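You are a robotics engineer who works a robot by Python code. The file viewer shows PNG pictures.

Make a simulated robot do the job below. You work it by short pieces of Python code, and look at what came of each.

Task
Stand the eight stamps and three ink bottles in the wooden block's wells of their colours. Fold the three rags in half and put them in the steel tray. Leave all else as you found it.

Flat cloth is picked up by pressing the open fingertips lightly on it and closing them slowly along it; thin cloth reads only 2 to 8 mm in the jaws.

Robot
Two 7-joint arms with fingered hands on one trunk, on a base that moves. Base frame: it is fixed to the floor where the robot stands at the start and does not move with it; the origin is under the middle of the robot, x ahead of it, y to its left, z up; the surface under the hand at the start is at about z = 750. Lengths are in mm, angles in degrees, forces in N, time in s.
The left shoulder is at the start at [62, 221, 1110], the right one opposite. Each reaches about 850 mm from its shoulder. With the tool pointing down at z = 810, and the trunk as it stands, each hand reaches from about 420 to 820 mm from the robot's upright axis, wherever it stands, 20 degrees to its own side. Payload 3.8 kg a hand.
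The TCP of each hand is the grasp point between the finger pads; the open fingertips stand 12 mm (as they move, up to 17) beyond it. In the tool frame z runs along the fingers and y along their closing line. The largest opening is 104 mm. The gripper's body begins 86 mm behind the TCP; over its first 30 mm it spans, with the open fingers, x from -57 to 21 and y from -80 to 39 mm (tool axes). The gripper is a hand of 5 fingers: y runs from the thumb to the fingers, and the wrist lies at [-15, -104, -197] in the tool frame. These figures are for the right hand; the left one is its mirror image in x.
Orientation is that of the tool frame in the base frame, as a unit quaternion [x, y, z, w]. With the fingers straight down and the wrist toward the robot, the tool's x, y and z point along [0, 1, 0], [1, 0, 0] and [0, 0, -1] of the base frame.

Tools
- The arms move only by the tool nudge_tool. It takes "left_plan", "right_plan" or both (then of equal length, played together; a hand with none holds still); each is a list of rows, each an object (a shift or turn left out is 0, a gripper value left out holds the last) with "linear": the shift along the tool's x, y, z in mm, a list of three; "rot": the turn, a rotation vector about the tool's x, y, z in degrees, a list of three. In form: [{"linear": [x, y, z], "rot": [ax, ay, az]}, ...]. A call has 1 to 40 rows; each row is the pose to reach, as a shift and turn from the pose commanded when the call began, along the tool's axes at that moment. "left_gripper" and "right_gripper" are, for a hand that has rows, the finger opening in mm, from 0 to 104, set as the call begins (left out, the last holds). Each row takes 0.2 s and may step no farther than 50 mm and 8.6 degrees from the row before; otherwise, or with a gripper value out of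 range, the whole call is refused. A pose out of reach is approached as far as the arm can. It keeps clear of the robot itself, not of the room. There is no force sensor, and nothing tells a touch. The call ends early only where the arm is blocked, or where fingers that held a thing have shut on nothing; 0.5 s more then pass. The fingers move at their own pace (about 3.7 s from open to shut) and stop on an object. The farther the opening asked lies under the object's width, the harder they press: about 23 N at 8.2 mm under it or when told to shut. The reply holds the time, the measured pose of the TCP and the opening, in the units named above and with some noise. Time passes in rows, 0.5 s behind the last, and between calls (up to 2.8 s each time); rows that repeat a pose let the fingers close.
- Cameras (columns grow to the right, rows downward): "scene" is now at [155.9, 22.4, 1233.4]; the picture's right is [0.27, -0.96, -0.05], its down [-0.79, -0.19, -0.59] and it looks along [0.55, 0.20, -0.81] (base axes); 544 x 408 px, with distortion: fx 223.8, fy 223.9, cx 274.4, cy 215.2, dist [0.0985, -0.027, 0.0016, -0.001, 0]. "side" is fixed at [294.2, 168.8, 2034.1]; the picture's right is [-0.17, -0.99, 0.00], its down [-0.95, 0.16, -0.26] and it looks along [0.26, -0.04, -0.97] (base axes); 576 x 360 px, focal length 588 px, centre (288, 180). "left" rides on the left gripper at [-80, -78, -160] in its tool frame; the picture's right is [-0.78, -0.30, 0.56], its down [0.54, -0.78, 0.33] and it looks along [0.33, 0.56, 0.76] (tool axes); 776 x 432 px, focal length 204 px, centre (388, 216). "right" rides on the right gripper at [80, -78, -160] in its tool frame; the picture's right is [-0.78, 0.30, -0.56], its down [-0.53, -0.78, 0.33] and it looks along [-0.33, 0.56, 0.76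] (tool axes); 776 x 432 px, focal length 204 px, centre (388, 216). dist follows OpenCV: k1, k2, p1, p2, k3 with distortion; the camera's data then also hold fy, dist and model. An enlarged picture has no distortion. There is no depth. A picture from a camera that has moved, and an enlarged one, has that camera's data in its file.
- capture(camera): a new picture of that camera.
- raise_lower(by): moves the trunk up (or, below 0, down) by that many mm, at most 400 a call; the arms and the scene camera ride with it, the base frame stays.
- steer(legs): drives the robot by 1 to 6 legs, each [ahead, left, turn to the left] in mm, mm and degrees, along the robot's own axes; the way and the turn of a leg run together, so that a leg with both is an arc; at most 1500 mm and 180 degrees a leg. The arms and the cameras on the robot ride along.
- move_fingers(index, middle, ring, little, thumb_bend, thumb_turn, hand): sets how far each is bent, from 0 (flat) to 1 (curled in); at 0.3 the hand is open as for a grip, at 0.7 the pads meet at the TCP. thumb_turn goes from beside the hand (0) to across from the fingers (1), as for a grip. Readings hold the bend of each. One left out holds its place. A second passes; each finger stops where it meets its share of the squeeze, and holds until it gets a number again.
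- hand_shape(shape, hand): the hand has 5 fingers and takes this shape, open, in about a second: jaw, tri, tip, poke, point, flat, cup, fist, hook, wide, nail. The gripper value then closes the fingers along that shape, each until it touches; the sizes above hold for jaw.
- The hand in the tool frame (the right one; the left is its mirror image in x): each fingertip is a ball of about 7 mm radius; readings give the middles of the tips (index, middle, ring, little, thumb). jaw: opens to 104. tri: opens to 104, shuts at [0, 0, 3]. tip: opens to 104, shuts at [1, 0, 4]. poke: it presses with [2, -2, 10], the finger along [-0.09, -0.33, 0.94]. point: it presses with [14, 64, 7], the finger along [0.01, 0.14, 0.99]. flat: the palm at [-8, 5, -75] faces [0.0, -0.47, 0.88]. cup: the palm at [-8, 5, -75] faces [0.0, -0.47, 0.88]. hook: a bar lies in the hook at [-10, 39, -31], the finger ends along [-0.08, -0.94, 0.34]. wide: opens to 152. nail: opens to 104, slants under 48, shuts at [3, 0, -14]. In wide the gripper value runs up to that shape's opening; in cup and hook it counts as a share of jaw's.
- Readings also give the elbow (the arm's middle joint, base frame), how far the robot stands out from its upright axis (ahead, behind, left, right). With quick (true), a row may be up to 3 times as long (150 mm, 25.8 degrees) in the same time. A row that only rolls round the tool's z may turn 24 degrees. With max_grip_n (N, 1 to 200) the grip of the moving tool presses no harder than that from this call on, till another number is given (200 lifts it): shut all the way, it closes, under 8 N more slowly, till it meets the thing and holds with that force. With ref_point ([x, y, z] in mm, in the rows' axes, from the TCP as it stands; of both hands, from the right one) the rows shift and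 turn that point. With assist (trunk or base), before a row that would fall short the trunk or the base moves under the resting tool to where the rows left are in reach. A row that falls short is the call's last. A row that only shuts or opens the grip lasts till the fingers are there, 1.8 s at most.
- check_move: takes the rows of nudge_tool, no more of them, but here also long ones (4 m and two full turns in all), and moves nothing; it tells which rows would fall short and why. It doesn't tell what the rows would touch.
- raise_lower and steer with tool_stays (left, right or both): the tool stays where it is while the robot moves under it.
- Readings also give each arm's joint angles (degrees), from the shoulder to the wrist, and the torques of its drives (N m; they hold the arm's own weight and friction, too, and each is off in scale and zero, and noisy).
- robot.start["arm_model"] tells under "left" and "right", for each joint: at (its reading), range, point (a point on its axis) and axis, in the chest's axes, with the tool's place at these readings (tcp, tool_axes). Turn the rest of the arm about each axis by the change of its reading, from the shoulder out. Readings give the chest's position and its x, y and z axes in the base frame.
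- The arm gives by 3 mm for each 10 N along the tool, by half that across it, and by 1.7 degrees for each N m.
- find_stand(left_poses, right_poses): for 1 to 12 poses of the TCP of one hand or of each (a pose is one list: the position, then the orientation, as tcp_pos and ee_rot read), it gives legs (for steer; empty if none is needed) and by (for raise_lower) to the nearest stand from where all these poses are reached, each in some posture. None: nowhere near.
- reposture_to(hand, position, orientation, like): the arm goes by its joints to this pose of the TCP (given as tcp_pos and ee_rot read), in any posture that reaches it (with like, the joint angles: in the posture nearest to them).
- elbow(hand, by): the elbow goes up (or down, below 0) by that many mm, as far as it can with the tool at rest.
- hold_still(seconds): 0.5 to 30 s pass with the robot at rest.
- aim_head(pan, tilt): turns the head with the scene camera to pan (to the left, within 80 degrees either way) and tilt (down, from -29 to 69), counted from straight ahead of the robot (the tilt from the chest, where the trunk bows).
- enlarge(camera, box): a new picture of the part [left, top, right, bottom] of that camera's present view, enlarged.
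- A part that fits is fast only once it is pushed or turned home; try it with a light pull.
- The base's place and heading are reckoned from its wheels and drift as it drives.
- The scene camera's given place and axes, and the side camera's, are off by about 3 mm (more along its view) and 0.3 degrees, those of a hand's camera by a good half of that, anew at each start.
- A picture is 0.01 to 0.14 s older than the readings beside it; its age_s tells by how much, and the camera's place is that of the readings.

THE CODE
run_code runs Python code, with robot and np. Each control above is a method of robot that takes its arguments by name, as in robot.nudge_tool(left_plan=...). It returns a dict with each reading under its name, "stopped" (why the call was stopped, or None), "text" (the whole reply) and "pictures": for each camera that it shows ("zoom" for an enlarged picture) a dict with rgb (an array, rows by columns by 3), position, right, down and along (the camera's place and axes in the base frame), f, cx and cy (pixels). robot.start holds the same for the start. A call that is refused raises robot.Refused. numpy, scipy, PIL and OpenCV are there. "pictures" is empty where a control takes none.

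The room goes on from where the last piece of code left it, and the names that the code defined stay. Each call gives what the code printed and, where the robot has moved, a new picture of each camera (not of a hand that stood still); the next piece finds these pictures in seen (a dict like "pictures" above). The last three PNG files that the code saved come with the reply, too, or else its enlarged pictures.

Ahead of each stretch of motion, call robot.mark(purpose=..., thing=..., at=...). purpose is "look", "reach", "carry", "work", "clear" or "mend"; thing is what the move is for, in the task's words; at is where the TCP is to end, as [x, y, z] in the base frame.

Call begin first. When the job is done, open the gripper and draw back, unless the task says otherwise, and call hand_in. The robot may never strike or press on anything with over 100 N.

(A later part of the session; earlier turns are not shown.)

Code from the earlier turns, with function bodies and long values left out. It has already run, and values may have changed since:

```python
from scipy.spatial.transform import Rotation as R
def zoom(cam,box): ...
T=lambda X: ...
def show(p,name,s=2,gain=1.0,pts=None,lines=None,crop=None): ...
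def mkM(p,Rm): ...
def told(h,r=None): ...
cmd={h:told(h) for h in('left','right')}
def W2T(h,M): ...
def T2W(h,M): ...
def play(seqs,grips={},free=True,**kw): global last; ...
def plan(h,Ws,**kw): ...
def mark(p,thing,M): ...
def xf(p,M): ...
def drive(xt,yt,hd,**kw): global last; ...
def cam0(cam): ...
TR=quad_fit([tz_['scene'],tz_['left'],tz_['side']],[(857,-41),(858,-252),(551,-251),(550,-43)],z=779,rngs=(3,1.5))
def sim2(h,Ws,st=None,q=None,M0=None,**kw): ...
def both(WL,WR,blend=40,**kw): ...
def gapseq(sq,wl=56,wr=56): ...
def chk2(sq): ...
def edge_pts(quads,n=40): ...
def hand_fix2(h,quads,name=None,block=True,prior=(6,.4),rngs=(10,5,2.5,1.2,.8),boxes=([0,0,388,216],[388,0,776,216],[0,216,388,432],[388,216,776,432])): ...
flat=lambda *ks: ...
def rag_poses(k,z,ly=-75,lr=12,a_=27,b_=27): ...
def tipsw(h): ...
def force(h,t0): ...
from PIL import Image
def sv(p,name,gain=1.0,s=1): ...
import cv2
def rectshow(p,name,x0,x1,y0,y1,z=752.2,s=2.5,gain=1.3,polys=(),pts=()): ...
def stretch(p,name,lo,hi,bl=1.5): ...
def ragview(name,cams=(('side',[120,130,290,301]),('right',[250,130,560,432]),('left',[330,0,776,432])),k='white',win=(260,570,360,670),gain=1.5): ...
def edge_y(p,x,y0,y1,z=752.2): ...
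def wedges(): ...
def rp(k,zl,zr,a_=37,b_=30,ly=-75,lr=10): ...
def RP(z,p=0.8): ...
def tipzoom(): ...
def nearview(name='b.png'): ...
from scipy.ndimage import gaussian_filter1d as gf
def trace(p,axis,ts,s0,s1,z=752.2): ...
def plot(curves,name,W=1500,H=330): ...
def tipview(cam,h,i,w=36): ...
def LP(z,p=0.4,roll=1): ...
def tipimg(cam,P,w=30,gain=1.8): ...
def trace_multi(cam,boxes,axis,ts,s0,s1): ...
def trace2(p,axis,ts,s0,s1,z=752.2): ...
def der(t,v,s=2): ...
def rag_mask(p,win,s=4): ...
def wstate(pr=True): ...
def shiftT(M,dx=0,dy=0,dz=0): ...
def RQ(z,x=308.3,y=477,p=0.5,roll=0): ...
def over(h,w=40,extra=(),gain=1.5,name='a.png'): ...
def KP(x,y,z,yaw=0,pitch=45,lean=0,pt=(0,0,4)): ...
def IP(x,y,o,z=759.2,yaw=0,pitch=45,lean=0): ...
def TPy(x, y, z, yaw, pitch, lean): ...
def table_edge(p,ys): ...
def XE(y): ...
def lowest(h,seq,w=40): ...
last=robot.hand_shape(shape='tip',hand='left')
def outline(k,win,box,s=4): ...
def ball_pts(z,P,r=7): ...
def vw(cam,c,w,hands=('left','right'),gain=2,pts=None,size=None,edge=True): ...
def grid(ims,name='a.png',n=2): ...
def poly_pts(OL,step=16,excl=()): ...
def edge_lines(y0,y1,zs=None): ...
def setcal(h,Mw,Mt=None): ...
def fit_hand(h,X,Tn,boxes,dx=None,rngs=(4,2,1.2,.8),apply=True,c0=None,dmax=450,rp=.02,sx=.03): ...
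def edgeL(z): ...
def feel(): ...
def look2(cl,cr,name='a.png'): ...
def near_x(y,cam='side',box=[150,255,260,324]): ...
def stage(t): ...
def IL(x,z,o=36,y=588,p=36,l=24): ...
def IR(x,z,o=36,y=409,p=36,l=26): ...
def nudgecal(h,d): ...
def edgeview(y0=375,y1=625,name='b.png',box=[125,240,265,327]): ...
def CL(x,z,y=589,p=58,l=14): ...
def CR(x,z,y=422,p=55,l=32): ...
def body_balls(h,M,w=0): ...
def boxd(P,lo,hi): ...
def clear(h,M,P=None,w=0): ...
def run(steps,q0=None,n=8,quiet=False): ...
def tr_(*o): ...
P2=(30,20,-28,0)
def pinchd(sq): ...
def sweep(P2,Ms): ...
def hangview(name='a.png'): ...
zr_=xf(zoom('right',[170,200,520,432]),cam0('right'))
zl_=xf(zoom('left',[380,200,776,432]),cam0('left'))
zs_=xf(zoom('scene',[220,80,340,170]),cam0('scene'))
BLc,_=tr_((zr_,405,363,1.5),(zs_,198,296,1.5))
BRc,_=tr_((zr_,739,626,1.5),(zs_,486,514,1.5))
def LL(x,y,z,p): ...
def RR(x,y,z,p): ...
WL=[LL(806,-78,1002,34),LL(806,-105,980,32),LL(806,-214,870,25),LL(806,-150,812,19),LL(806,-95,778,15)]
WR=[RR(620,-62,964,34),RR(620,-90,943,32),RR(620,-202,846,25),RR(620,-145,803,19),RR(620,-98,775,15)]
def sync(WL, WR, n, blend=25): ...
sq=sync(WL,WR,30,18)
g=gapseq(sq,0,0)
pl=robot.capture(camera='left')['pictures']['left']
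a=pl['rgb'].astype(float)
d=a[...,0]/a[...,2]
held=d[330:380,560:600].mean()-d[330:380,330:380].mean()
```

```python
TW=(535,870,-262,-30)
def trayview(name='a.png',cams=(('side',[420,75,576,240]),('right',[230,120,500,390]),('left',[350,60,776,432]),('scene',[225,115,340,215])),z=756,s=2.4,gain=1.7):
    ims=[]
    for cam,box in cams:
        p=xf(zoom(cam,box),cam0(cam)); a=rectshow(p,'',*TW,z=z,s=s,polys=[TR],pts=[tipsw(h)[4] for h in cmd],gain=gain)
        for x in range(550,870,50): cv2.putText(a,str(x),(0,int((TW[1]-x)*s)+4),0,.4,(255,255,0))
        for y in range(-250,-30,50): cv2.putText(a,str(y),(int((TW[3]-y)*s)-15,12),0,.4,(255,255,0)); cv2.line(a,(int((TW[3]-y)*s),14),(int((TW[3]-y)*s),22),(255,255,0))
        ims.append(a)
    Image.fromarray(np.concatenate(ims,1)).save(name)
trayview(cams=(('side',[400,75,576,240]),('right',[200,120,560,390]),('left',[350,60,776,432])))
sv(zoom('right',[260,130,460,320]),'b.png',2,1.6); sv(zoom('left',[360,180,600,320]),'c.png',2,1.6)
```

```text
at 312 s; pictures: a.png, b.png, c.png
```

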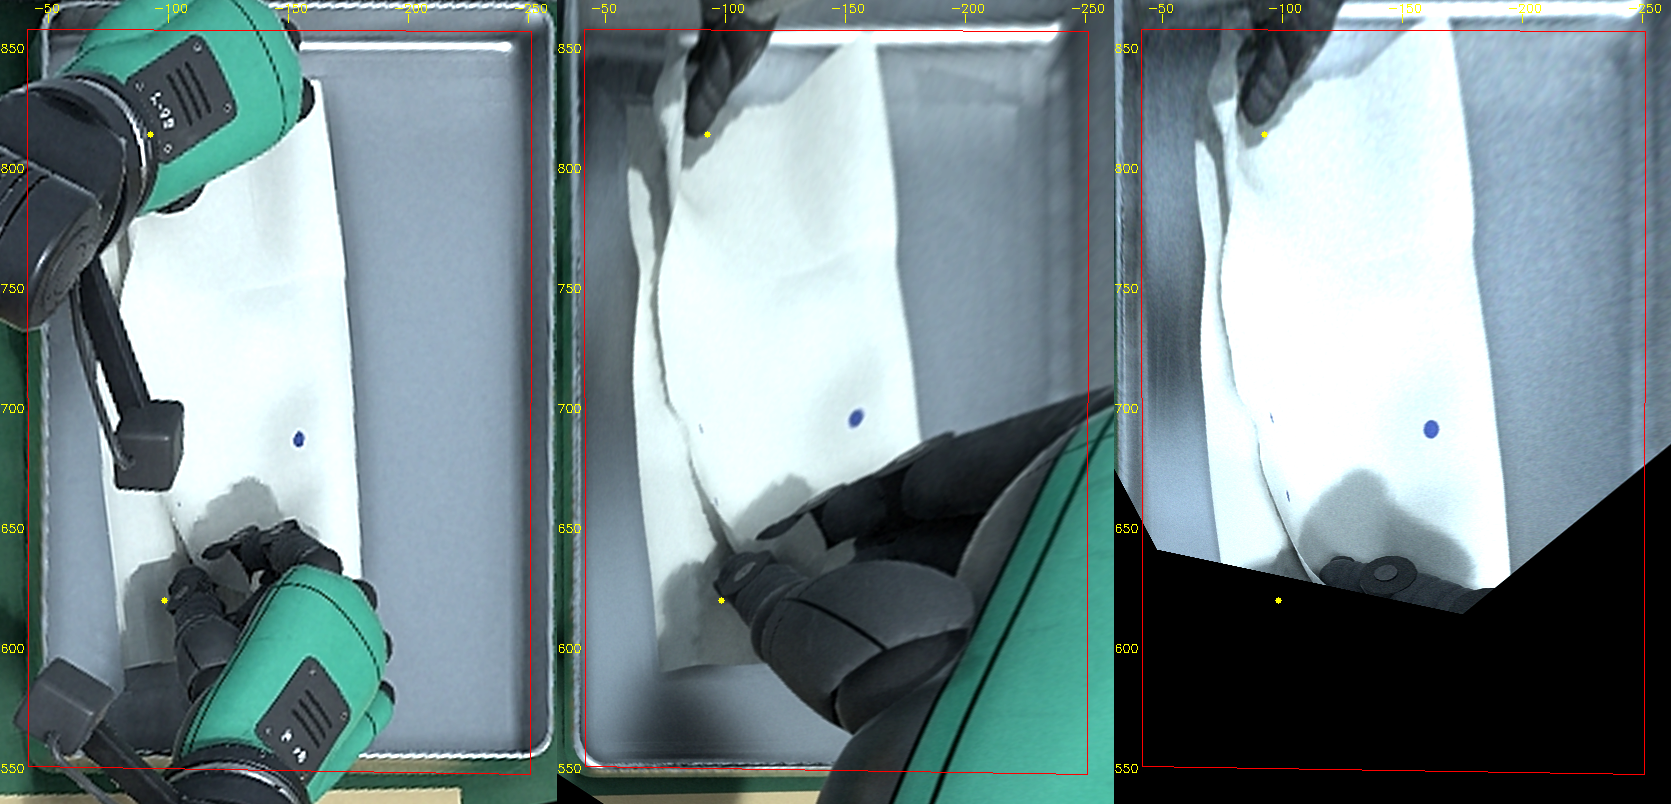

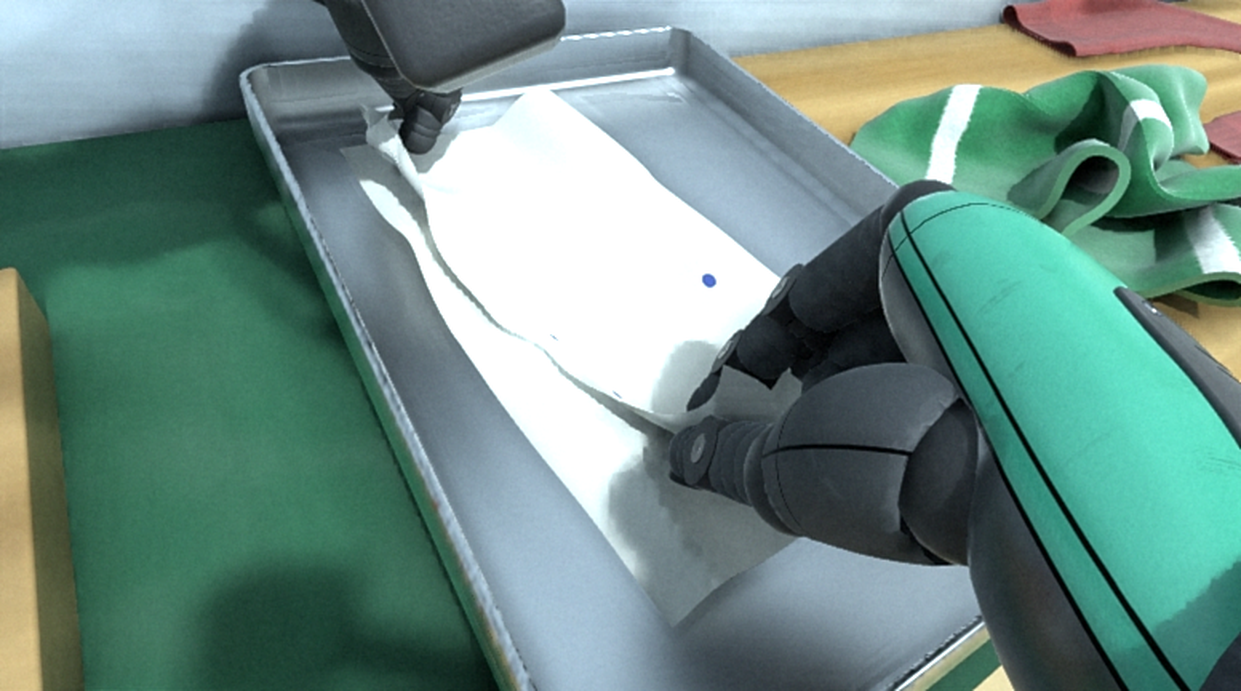

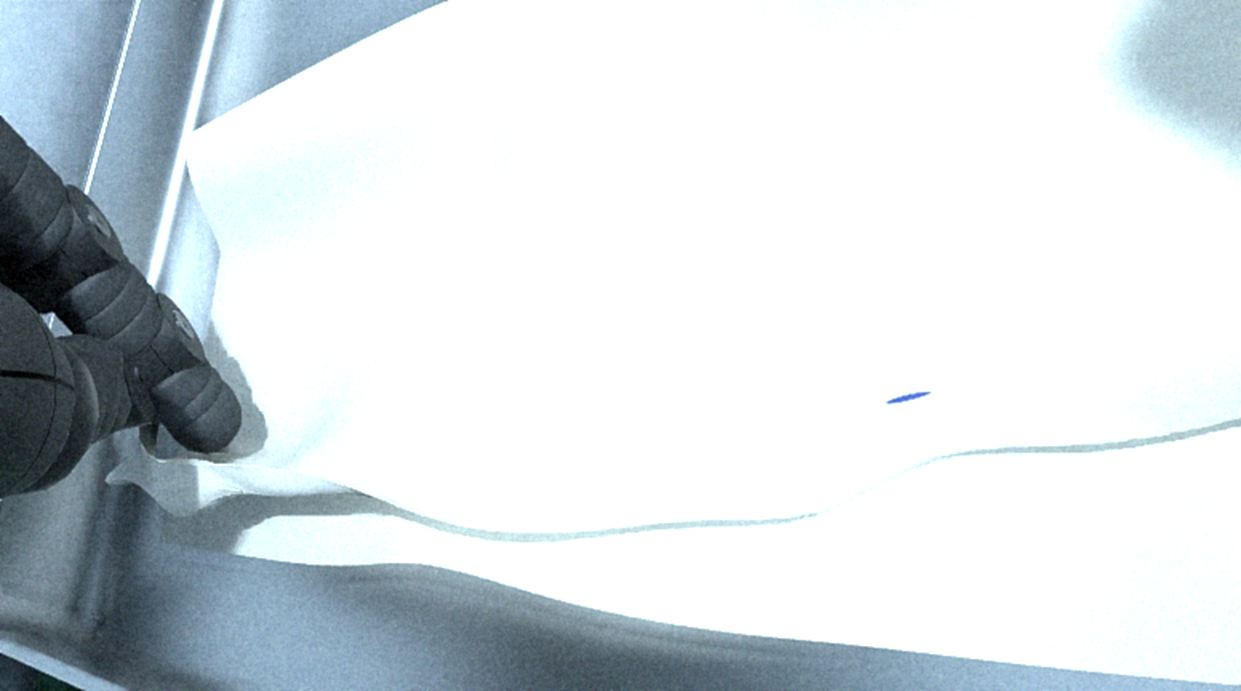

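```python
WL=[LL(808,-84,771,15)]; WR=[RR(618,-76,768,15)]
print(clear('left',WL[0],w=24),clear('right',WR[0],w=24))
sq=sync(WL,WR,5); mark('work','white rag',WR[0]); r=play(sq)
WL=[LL(806,-80,776,15),LL(803,-74,792,15),LL(790,-70,835,17)]; WR=[RR(615,-71,773,15),RR(611,-66,790,15),RR(600,-66,835,17)]
sq=sync(WL[:1],WR[:1],5); keep=dict(cmd); cmd.update({h:sq[h][-1] for h in sq}); s2=sync(WL[1:],WR[1:],7,10); cmd.update(keep)
sq={h:sq[h]+s2[h] for h in sq}; print(gapseq(sq,26,26),min(clear('left',T2W('left',M),w=26)[1] for M in sq['left']),min(clear('right',T2W('right',M),w=26)[1] for M in sq['right']))
mark('clear','white rag',WR[-1]); r=play(sq,{'left':26,'right':26})
trayview(cams=(('side',[400,75,576,240]),('right',[200,120,560,432]),('left',[350,60,776,432])))
```

```text
('rimL', 1) ('rimL', -2)
t 313.0 n 5 stopped None
left world [806.1 -83.1 775.1 -59.9  20.4  -5.1] grip 0.0 err [-0.2  0.8  0.2] [-0.1  0.1  0.1] q [49, 24, -16, 64, 44, -46, -38] elbow [412. 195. 913.]
right world [616.4 -75.8 771.9 -49.9  31.7   8.6] grip 2.0 err [0.9 0.9 0.5] [-0.   0.1  0.1] q [69, -3, -92, 76, 0, -73, 123] elbow [ 225. -281.  955.]
41 -1 -5
t 316.0 n 12 stopped None
left world [787.7 -67.9 838.9 -59.8  21.4  -6.7] grip 25.8 err [-0.2  1.9  0.2] [-0.1  0.1  0.2] q [46, 28, -13, 79, 44, -54, -31] elbow [409. 223. 911.]
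right world [597.8 -65.7 839.4 -49.9  33.1   7.3] grip 26.5 err [0.3 0.7 1.1] [-0.1 -0.   0.1] q [73, -1, -89, 88, 2, -83, 120] elbow [ 230. -295.  973.]
at 316 s; pictures: scene, right, left, side, a.png
```

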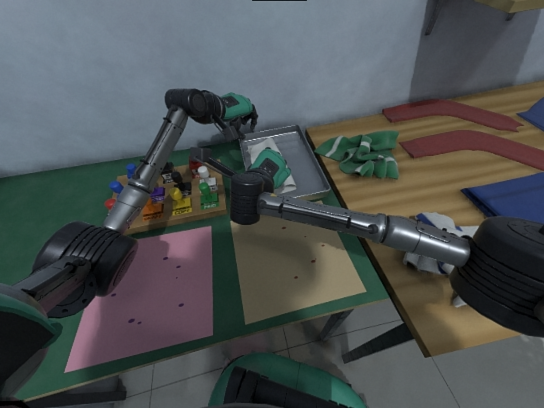

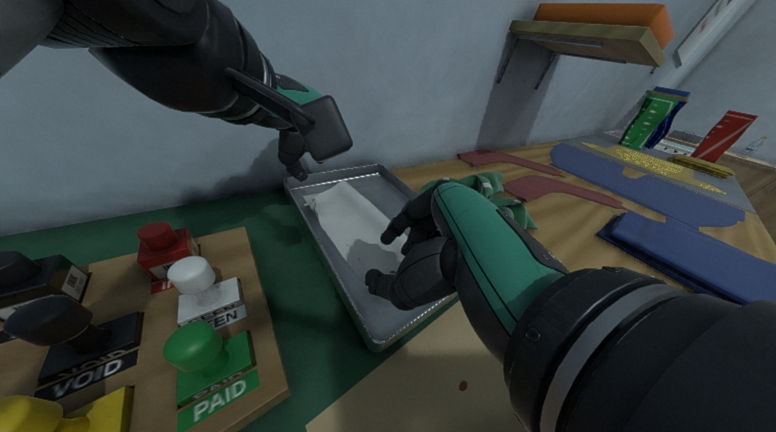

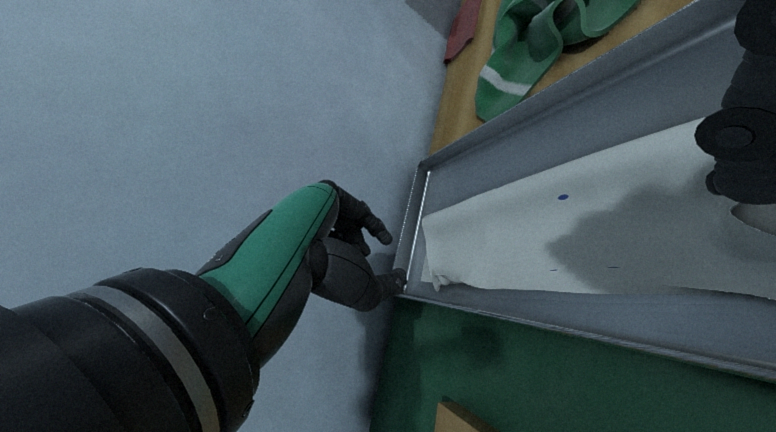

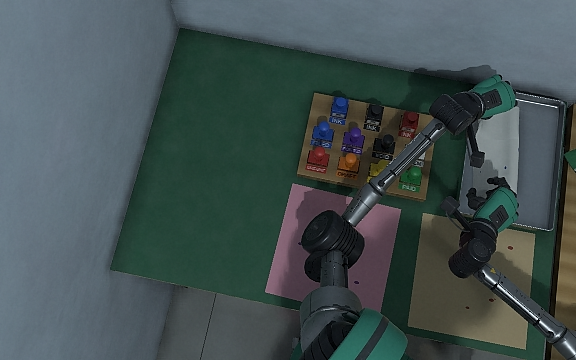

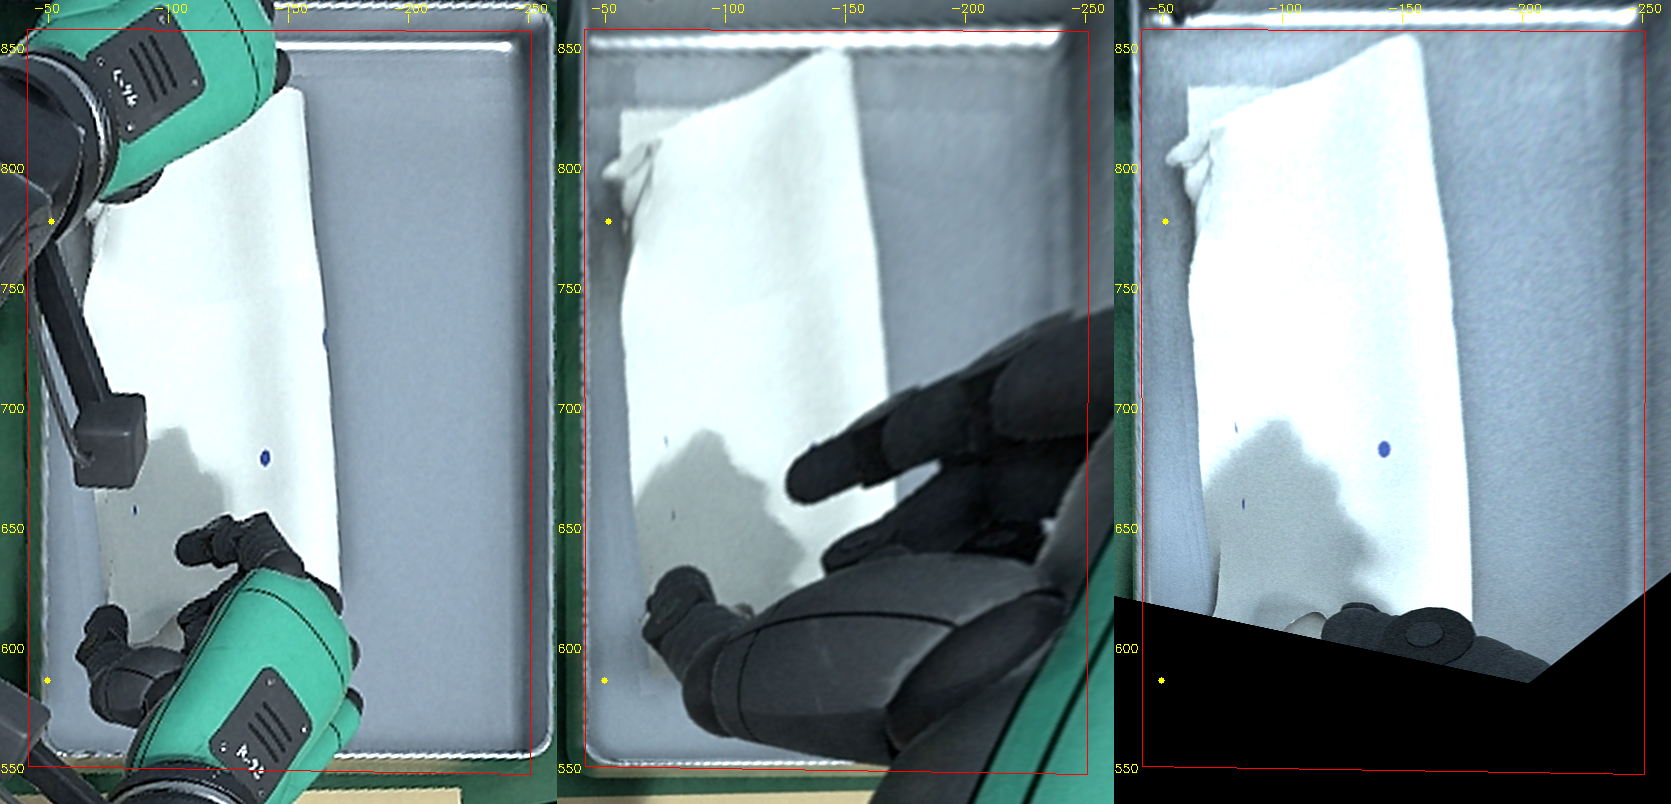

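```python
def SM(x,y,z,yaw=-86,lean=0,p=0): return KP(x,y,z,yaw,p,lean,(0,0,3.5))
parkR=KP(440,-260,900,-20,36,0)
for x,lean in ((775,14),(775,8),(705,0),(705,5),(635,0)):
    q=run([(f'{x} {lean}',P2,SM(x,-108,765,lean=lean),parkR),('open',P2,SM(x,-130,765,lean=lean),parkR)],n=10)
```

```text
775 14 (30, 20, -28, 0) gap 67
    l q [63, 20, -24, 47, 56, -64, -65] err 0 mg 43 elb [444, 150, 963] wr [734, -6, 963] body [304, 309] d 593 ('rimL', 29)
    r q [88, 49, -102, 138, -5, -81, 96] err 0 mg 6 elb [74, -481, 1057] wr [244, -205, 1001] body [274, -422] d 282 ('rimR', 154)
open (30, 20, -28, 0) gap 248
    l q [66, 17, -25, 42, 55, -62, -65] err 0 mg 40 elb [446, 131, 972] wr [734, -28, 963] body [315, 293] d 600 ('rimF', 34)
    r q [88, 49, -102, 138, -5, -81, 96] err 0 mg 6 elb [74, -481, 1057] wr [244, -205, 1001] body [274, -422] d 282 ('rimR', 154)
775 8 (30, 20, -28, 0) gap 69
    l q [70, 17, -23, 34, 59, -67, -69] err 0 mg 32 elb [454, 128, 990] wr [755, -5, 966] body [324, 294] d 611 ('rimL', 29)
    r q [88, 49, -102, 138, -5, -81, 96] err 0 mg 6 elb [74, -481, 1057] wr [244, -205, 1001] body [274, -422] d 282 ('rimR', 154)
open (30, 20, -28, 0) gap 260
    l q [75, 13, -24, 25, 58, -64, -71] err 0 mg 23 elb [456, 105, 1008] wr [755, -27, 966] body [336, 275] d 618 ('rimF', 31)
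    r q [88, 49, -102, 138, -5, -81, 96] err 0 mg 6 elb [74, -481, 1057] wr [244, -205, 1001] body [274, -422] d 282 ('rimR', 154)
705 0 (30, 20, -28, 0) gap 66
    l q [57, 22, -23, 58, 61, -76, -54] err 0 mg 39 elb [432, 168, 942] wr [713, -3, 966] body [286, 320] d 572 ('rimL', 29)
    r q [88, 49, -102, 138, -5, -81, 96] err 0 mg 6 elb [74, -481, 1057] wr [244, -205, 1001] body [274, -422] d 282 ('rimR', 154)
open (30, 20, -28, 0) gap 228
    l q [60, 19, -24, 54, 60, -74, -53] err 0 mg 39 elb [435, 151, 948] wr [713, -25, 966] body [296, 306] d 579 ('rimL', 48)
    r q [88, 49, -102, 138, -5, -81, 96] err 0 mg 6 elb [74, -481, 1057] wr [244, -205, 1001] body [274, -422] d 282 ('rimR', 154)
705 5 (30, 20, -28, 0) gap 65
    l q [54, 24, -23, 65, 58, -73, -52] err 0 mg 42 elb [425, 181, 931] wr [695, -4, 966] body [273, 327] d 556 ('rimL', 29)
    r q [88, 49, -102, 138, -5, -81, 96] err 0 mg 6 elb [74, -481, 1057] wr [244, -205, 1001] body [274, -422] d 282 ('rimR', 154)
open (30, 20, -28, 0) gap 219
    l q [56, 21, -25, 61, 57, -72, -52] err 0 mg 42 elb [428, 163, 936] wr [695, -26, 966] body [284, 313] d 564 ('rimL', 48)
    r q [88, 49, -102, 138, -5, -81, 96] err 0 mg 6 elb [74, -481, 1057] wr [244, -205, 1001] body [274, -422] d 282 ('rimR', 154)
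635 0 (30, 20, -28, 0) gap 62
    l q [44, 27, -22, 82, 59, -77, -41] err 0 mg 38 elb [399, 210, 904] wr [643, -3, 966] body [237, 342] d 509 ('rimL', 29)
    r q [88, 49, -102, 138, -5, -81, 96] err 0 mg 6 elb [74, -481, 1057] wr [244, -205, 1001] body [274, -422] d 282 ('rimR', 154)
open (30, 20, -28, 0) gap 190
    l q [47, 24, -24, 79, 58, -76, -41] err 0 mg 38 elb [403, 193, 906] wr [643, -25, 966] body [248, 328] d 517 ('rimL', 48)
    r q [88, 49, -102, 138, -5, -81, 96] err 0 mg 6 elb [74, -481, 1057] wr [244, -205, 1001] body [274, -422] d 282 ('rimR', 154)
at 316 s; pictures: none, as the robot has not moved
```

```python
parkR=KP(480,-215,915,-25,22,8); HL=SM(768,-106,792,lean=10)
WL=[KP(780,-85,825,-72,10,12),HL]; WR=[KP(550,-130,885,-40,18,20),parkR]
sq=sync(WL,WR,11,40); print(gapseq(sq,104,104),min(clear('left',T2W('left',M),w=90)[1] for M in sq['left']),min(clear('right',T2W('right',M),w=104)[1] for M in sq['right']))
sim2('right',WR)
mark('mend','white rag',HL)
last=robot.hand_shape(shape='tri',hand='left'); last=robot.hand_shape(shape='tri',hand='right')
r=play(sq,{'left':52,'right':40})
for h in cmd: print(last[h+'_fingertips'])
trayview(cams=(('side',[400,75,576,240]),('right',[250,60,520,330]),('left',[340,60,776,432])))
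```

```text
45 6 37
   right q [ 85.  38. -86. 128.  19. -82.  90.] maxerr 0.1 minmargin 16 elbow [ 122. -455. 1043.] ymax -304.0 zmin 974.0 wrist [ 305. -182. 1055.]
t 320.8 n 11 stopped None
left world [ 767.3 -105.1  795.6  -85.7   10.1    0.7] grip 52.0 err [0.2 0.9 0.1] [-0.1 -0.1  0.3] q [65, 21, -23, 49, 58, -70, -62] elbow [451. 158. 969.]
right world [ 478.3 -214.1  919.5  -24.8   23.4   -1.9] grip 40.5 err [0.2 0.8 0.9] [-0.3 -0.   0.2] q [85, 38, -86, 128, 19, -82, 90] elbow [ 125. -455. 1043.]
[[-9.1, 32.7, 3.6], [9.4, 32.1, 4.4], [24.7, -7.2, -55.4], [35.7, -8.2, -62.8], [0.0, -33.7, 4.0]]
[[7.8, 26.8, 3.4], [-9.4, 27.0, 4.4], [-25.5, -7.2, -55.0], [-36.5, -7.5, -62.2], [0.2, -27.2, 2.5]]
at 321 s; pictures: scene, right, left, side, a.png
```

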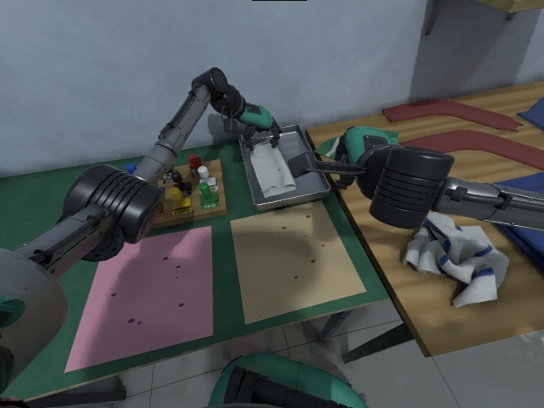

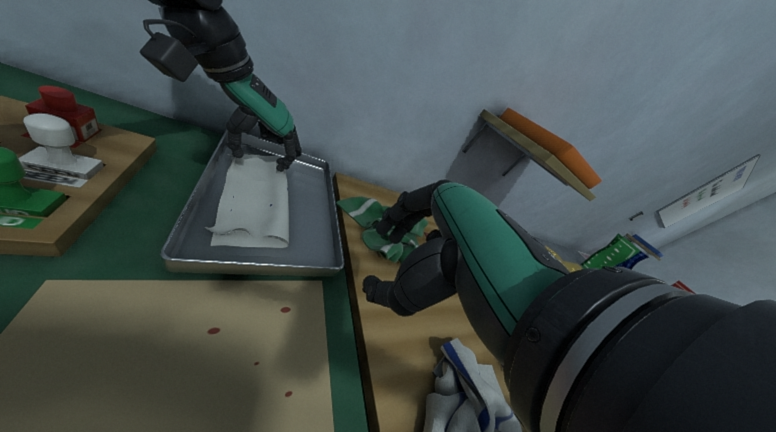

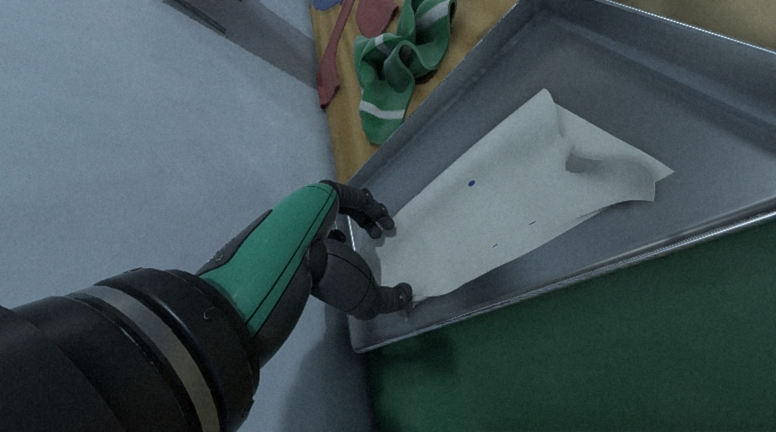

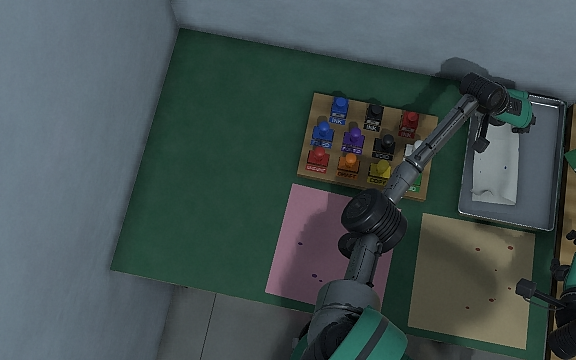

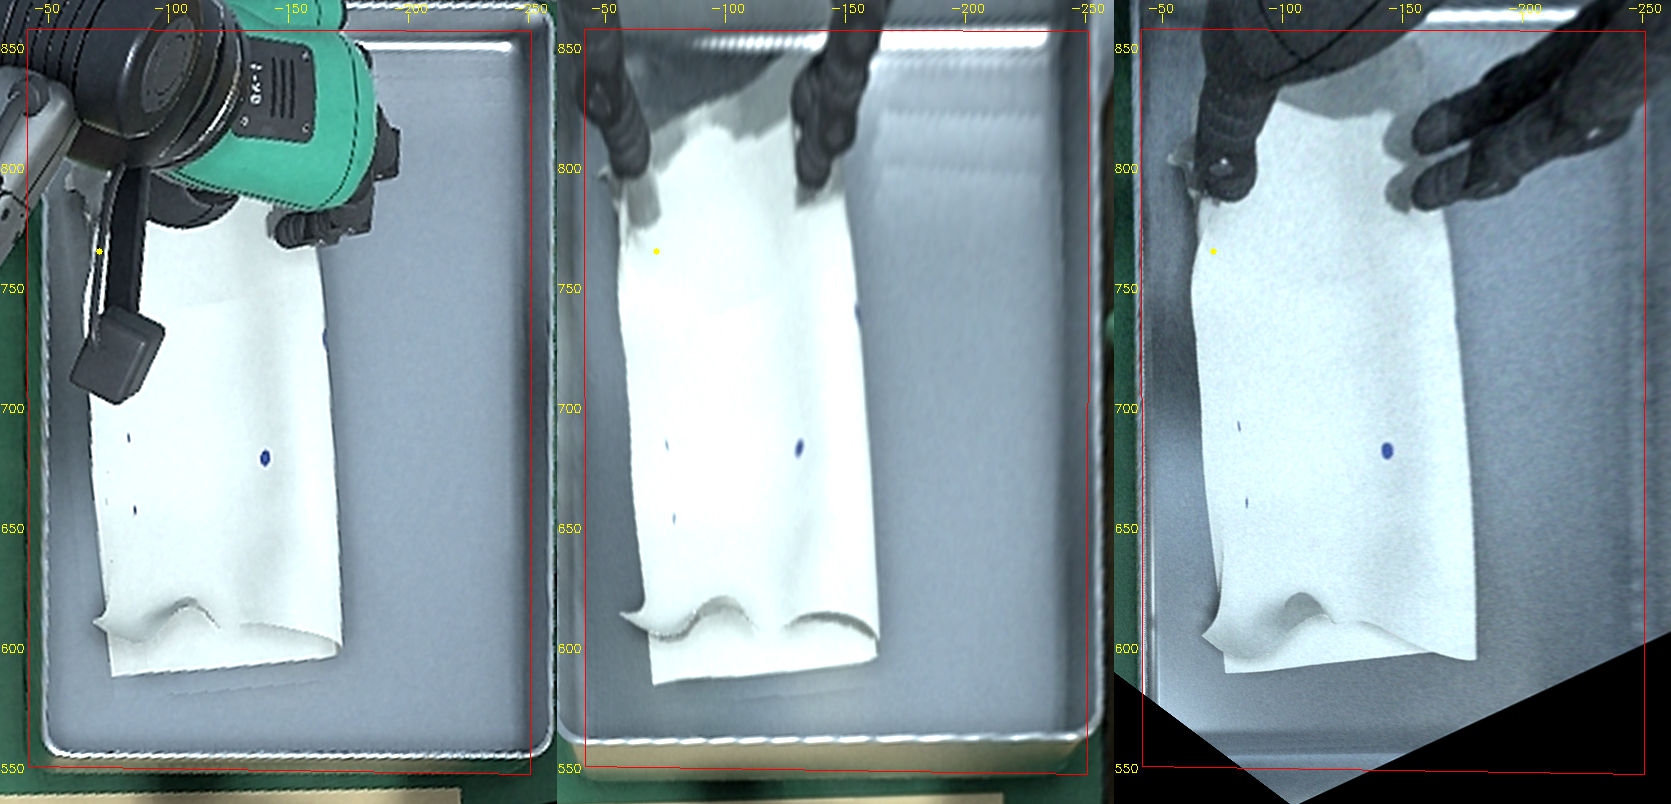

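```python
tq1={h:np.array(last[h+'_joint torques']) for h in cmd}
def feel(hs=('left','right')):
    for h in hs: print(h,'F',force(h,tq1[h]),'err',T(told(h)[:3,3]-cmd[h][:3,3]).round(1),'w',last[h+'_grip_width'],'tips',[t for i,t in enumerate(tipsw(h)) if i in (0,1,4)])
r=play({'left':plan('left',[SM(768,-106,759.5,lean=6)],n=5)}); feel(['left'])
def spread(x,y,z,lean,o0=52,o1=100,n=8):
    d=(o1-o0)/2; M=SM(x+d*np.cos(np.radians(86)),y-d,z-1,lean=lean); mark('work','white rag',M)
    return play({'left':plan('left',[M],n=n,ramp=.6)},{'left':o1})
e=told('left')[2,3]-cmd['left'][2,3]
if 1<e<6:
    spread(768,-106,759.5,6); feel(['left'])
trayview(cams=(('side',[400,75,576,240]),('right',[130,110,400,290]),('left',[340,60,776,432])))
```

```text
t 322.1 n 5 stopped None
left world [ 766.8 -106.1  770.5  -86.     6.2   -0.3] grip 52.0 err [-0.8  0.2  7.5] [-0.8  0.  -0. ] q [69, 18, -22, 36, 60, -68, -69] elbow [456. 138. 984.]
left F [-0.1  2.1  8.9] err [-0.8 -0.1  7.5] w 52.0 tips [[761.8, -139.9, 765.6], [778.8, -137.5, 767.5], [764.9, -72.5, 766.1]]
at 323 s; pictures: scene, left, side, a.png
```

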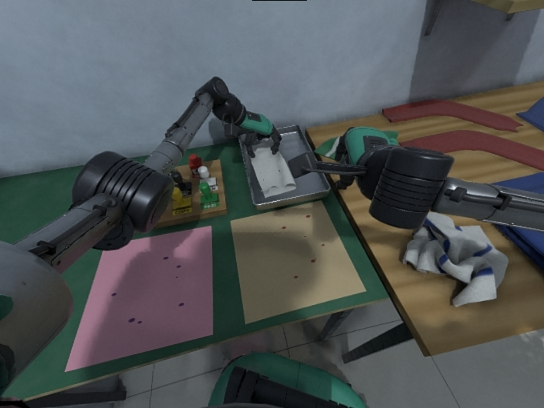

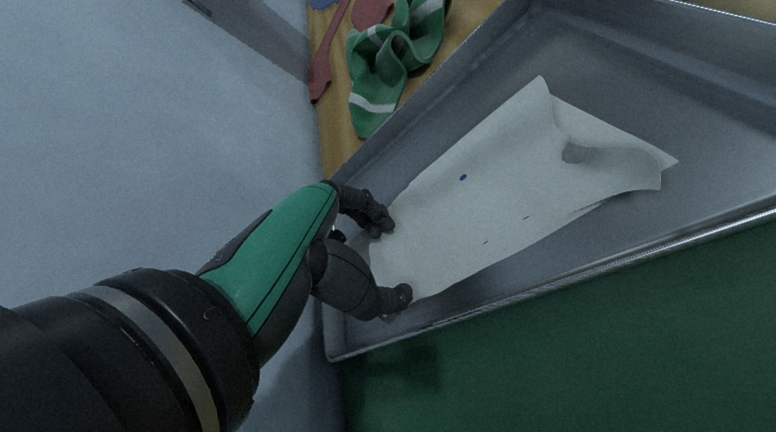

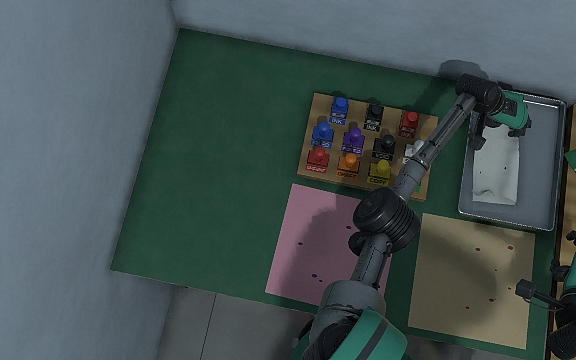

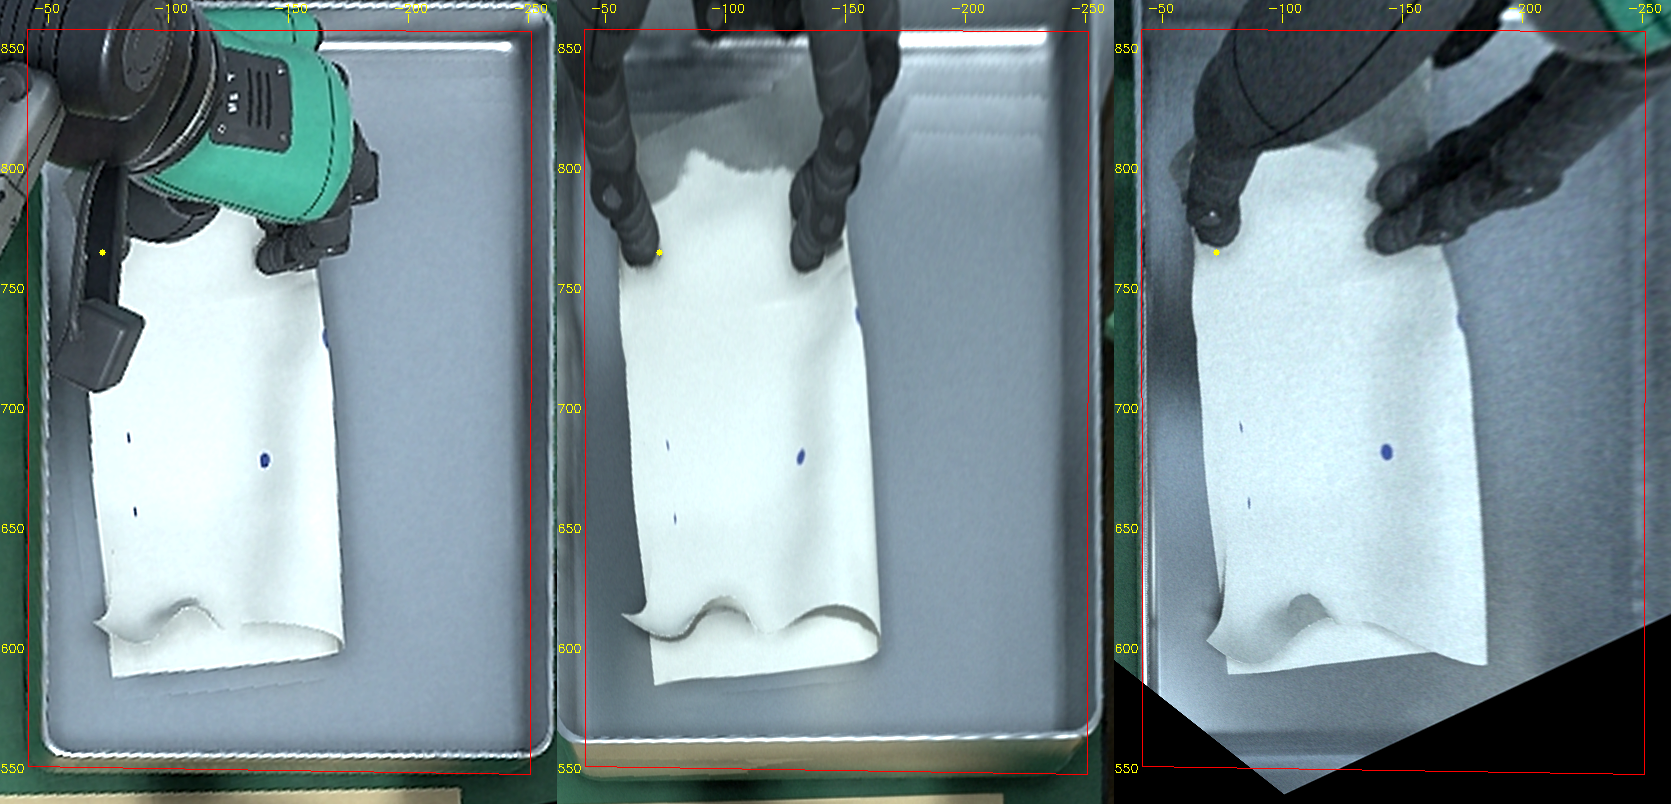

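```python
spread(768,-105.5,762.5,6); feel(['left'])
TC=(('side',[400,75,576,240]),('right',[130,110,400,290]),('left',[340,60,776,432]))
trayview(cams=TC)
```

```text
t 325.2 n 8 stopped None
left world [ 768.9 -129.9  769.2  -86.     6.1   -0.1] grip 90.8 err [-0.5 -0.2  4.2] [-0.5  0.1 -0. ] q [75, 14, -23, 26, 59, -66, -71] elbow [ 459.  112. 1006.]
left F [2.1 2.5 3.8] err [-0.4 -0.4  4.2] w 90.8 tips [[764.3, -182.8, 765.4], [781.7, -181.0, 766.7], [765.3, -79.3, 764.6]]
at 326 s; pictures: scene, left, side, a.png
```

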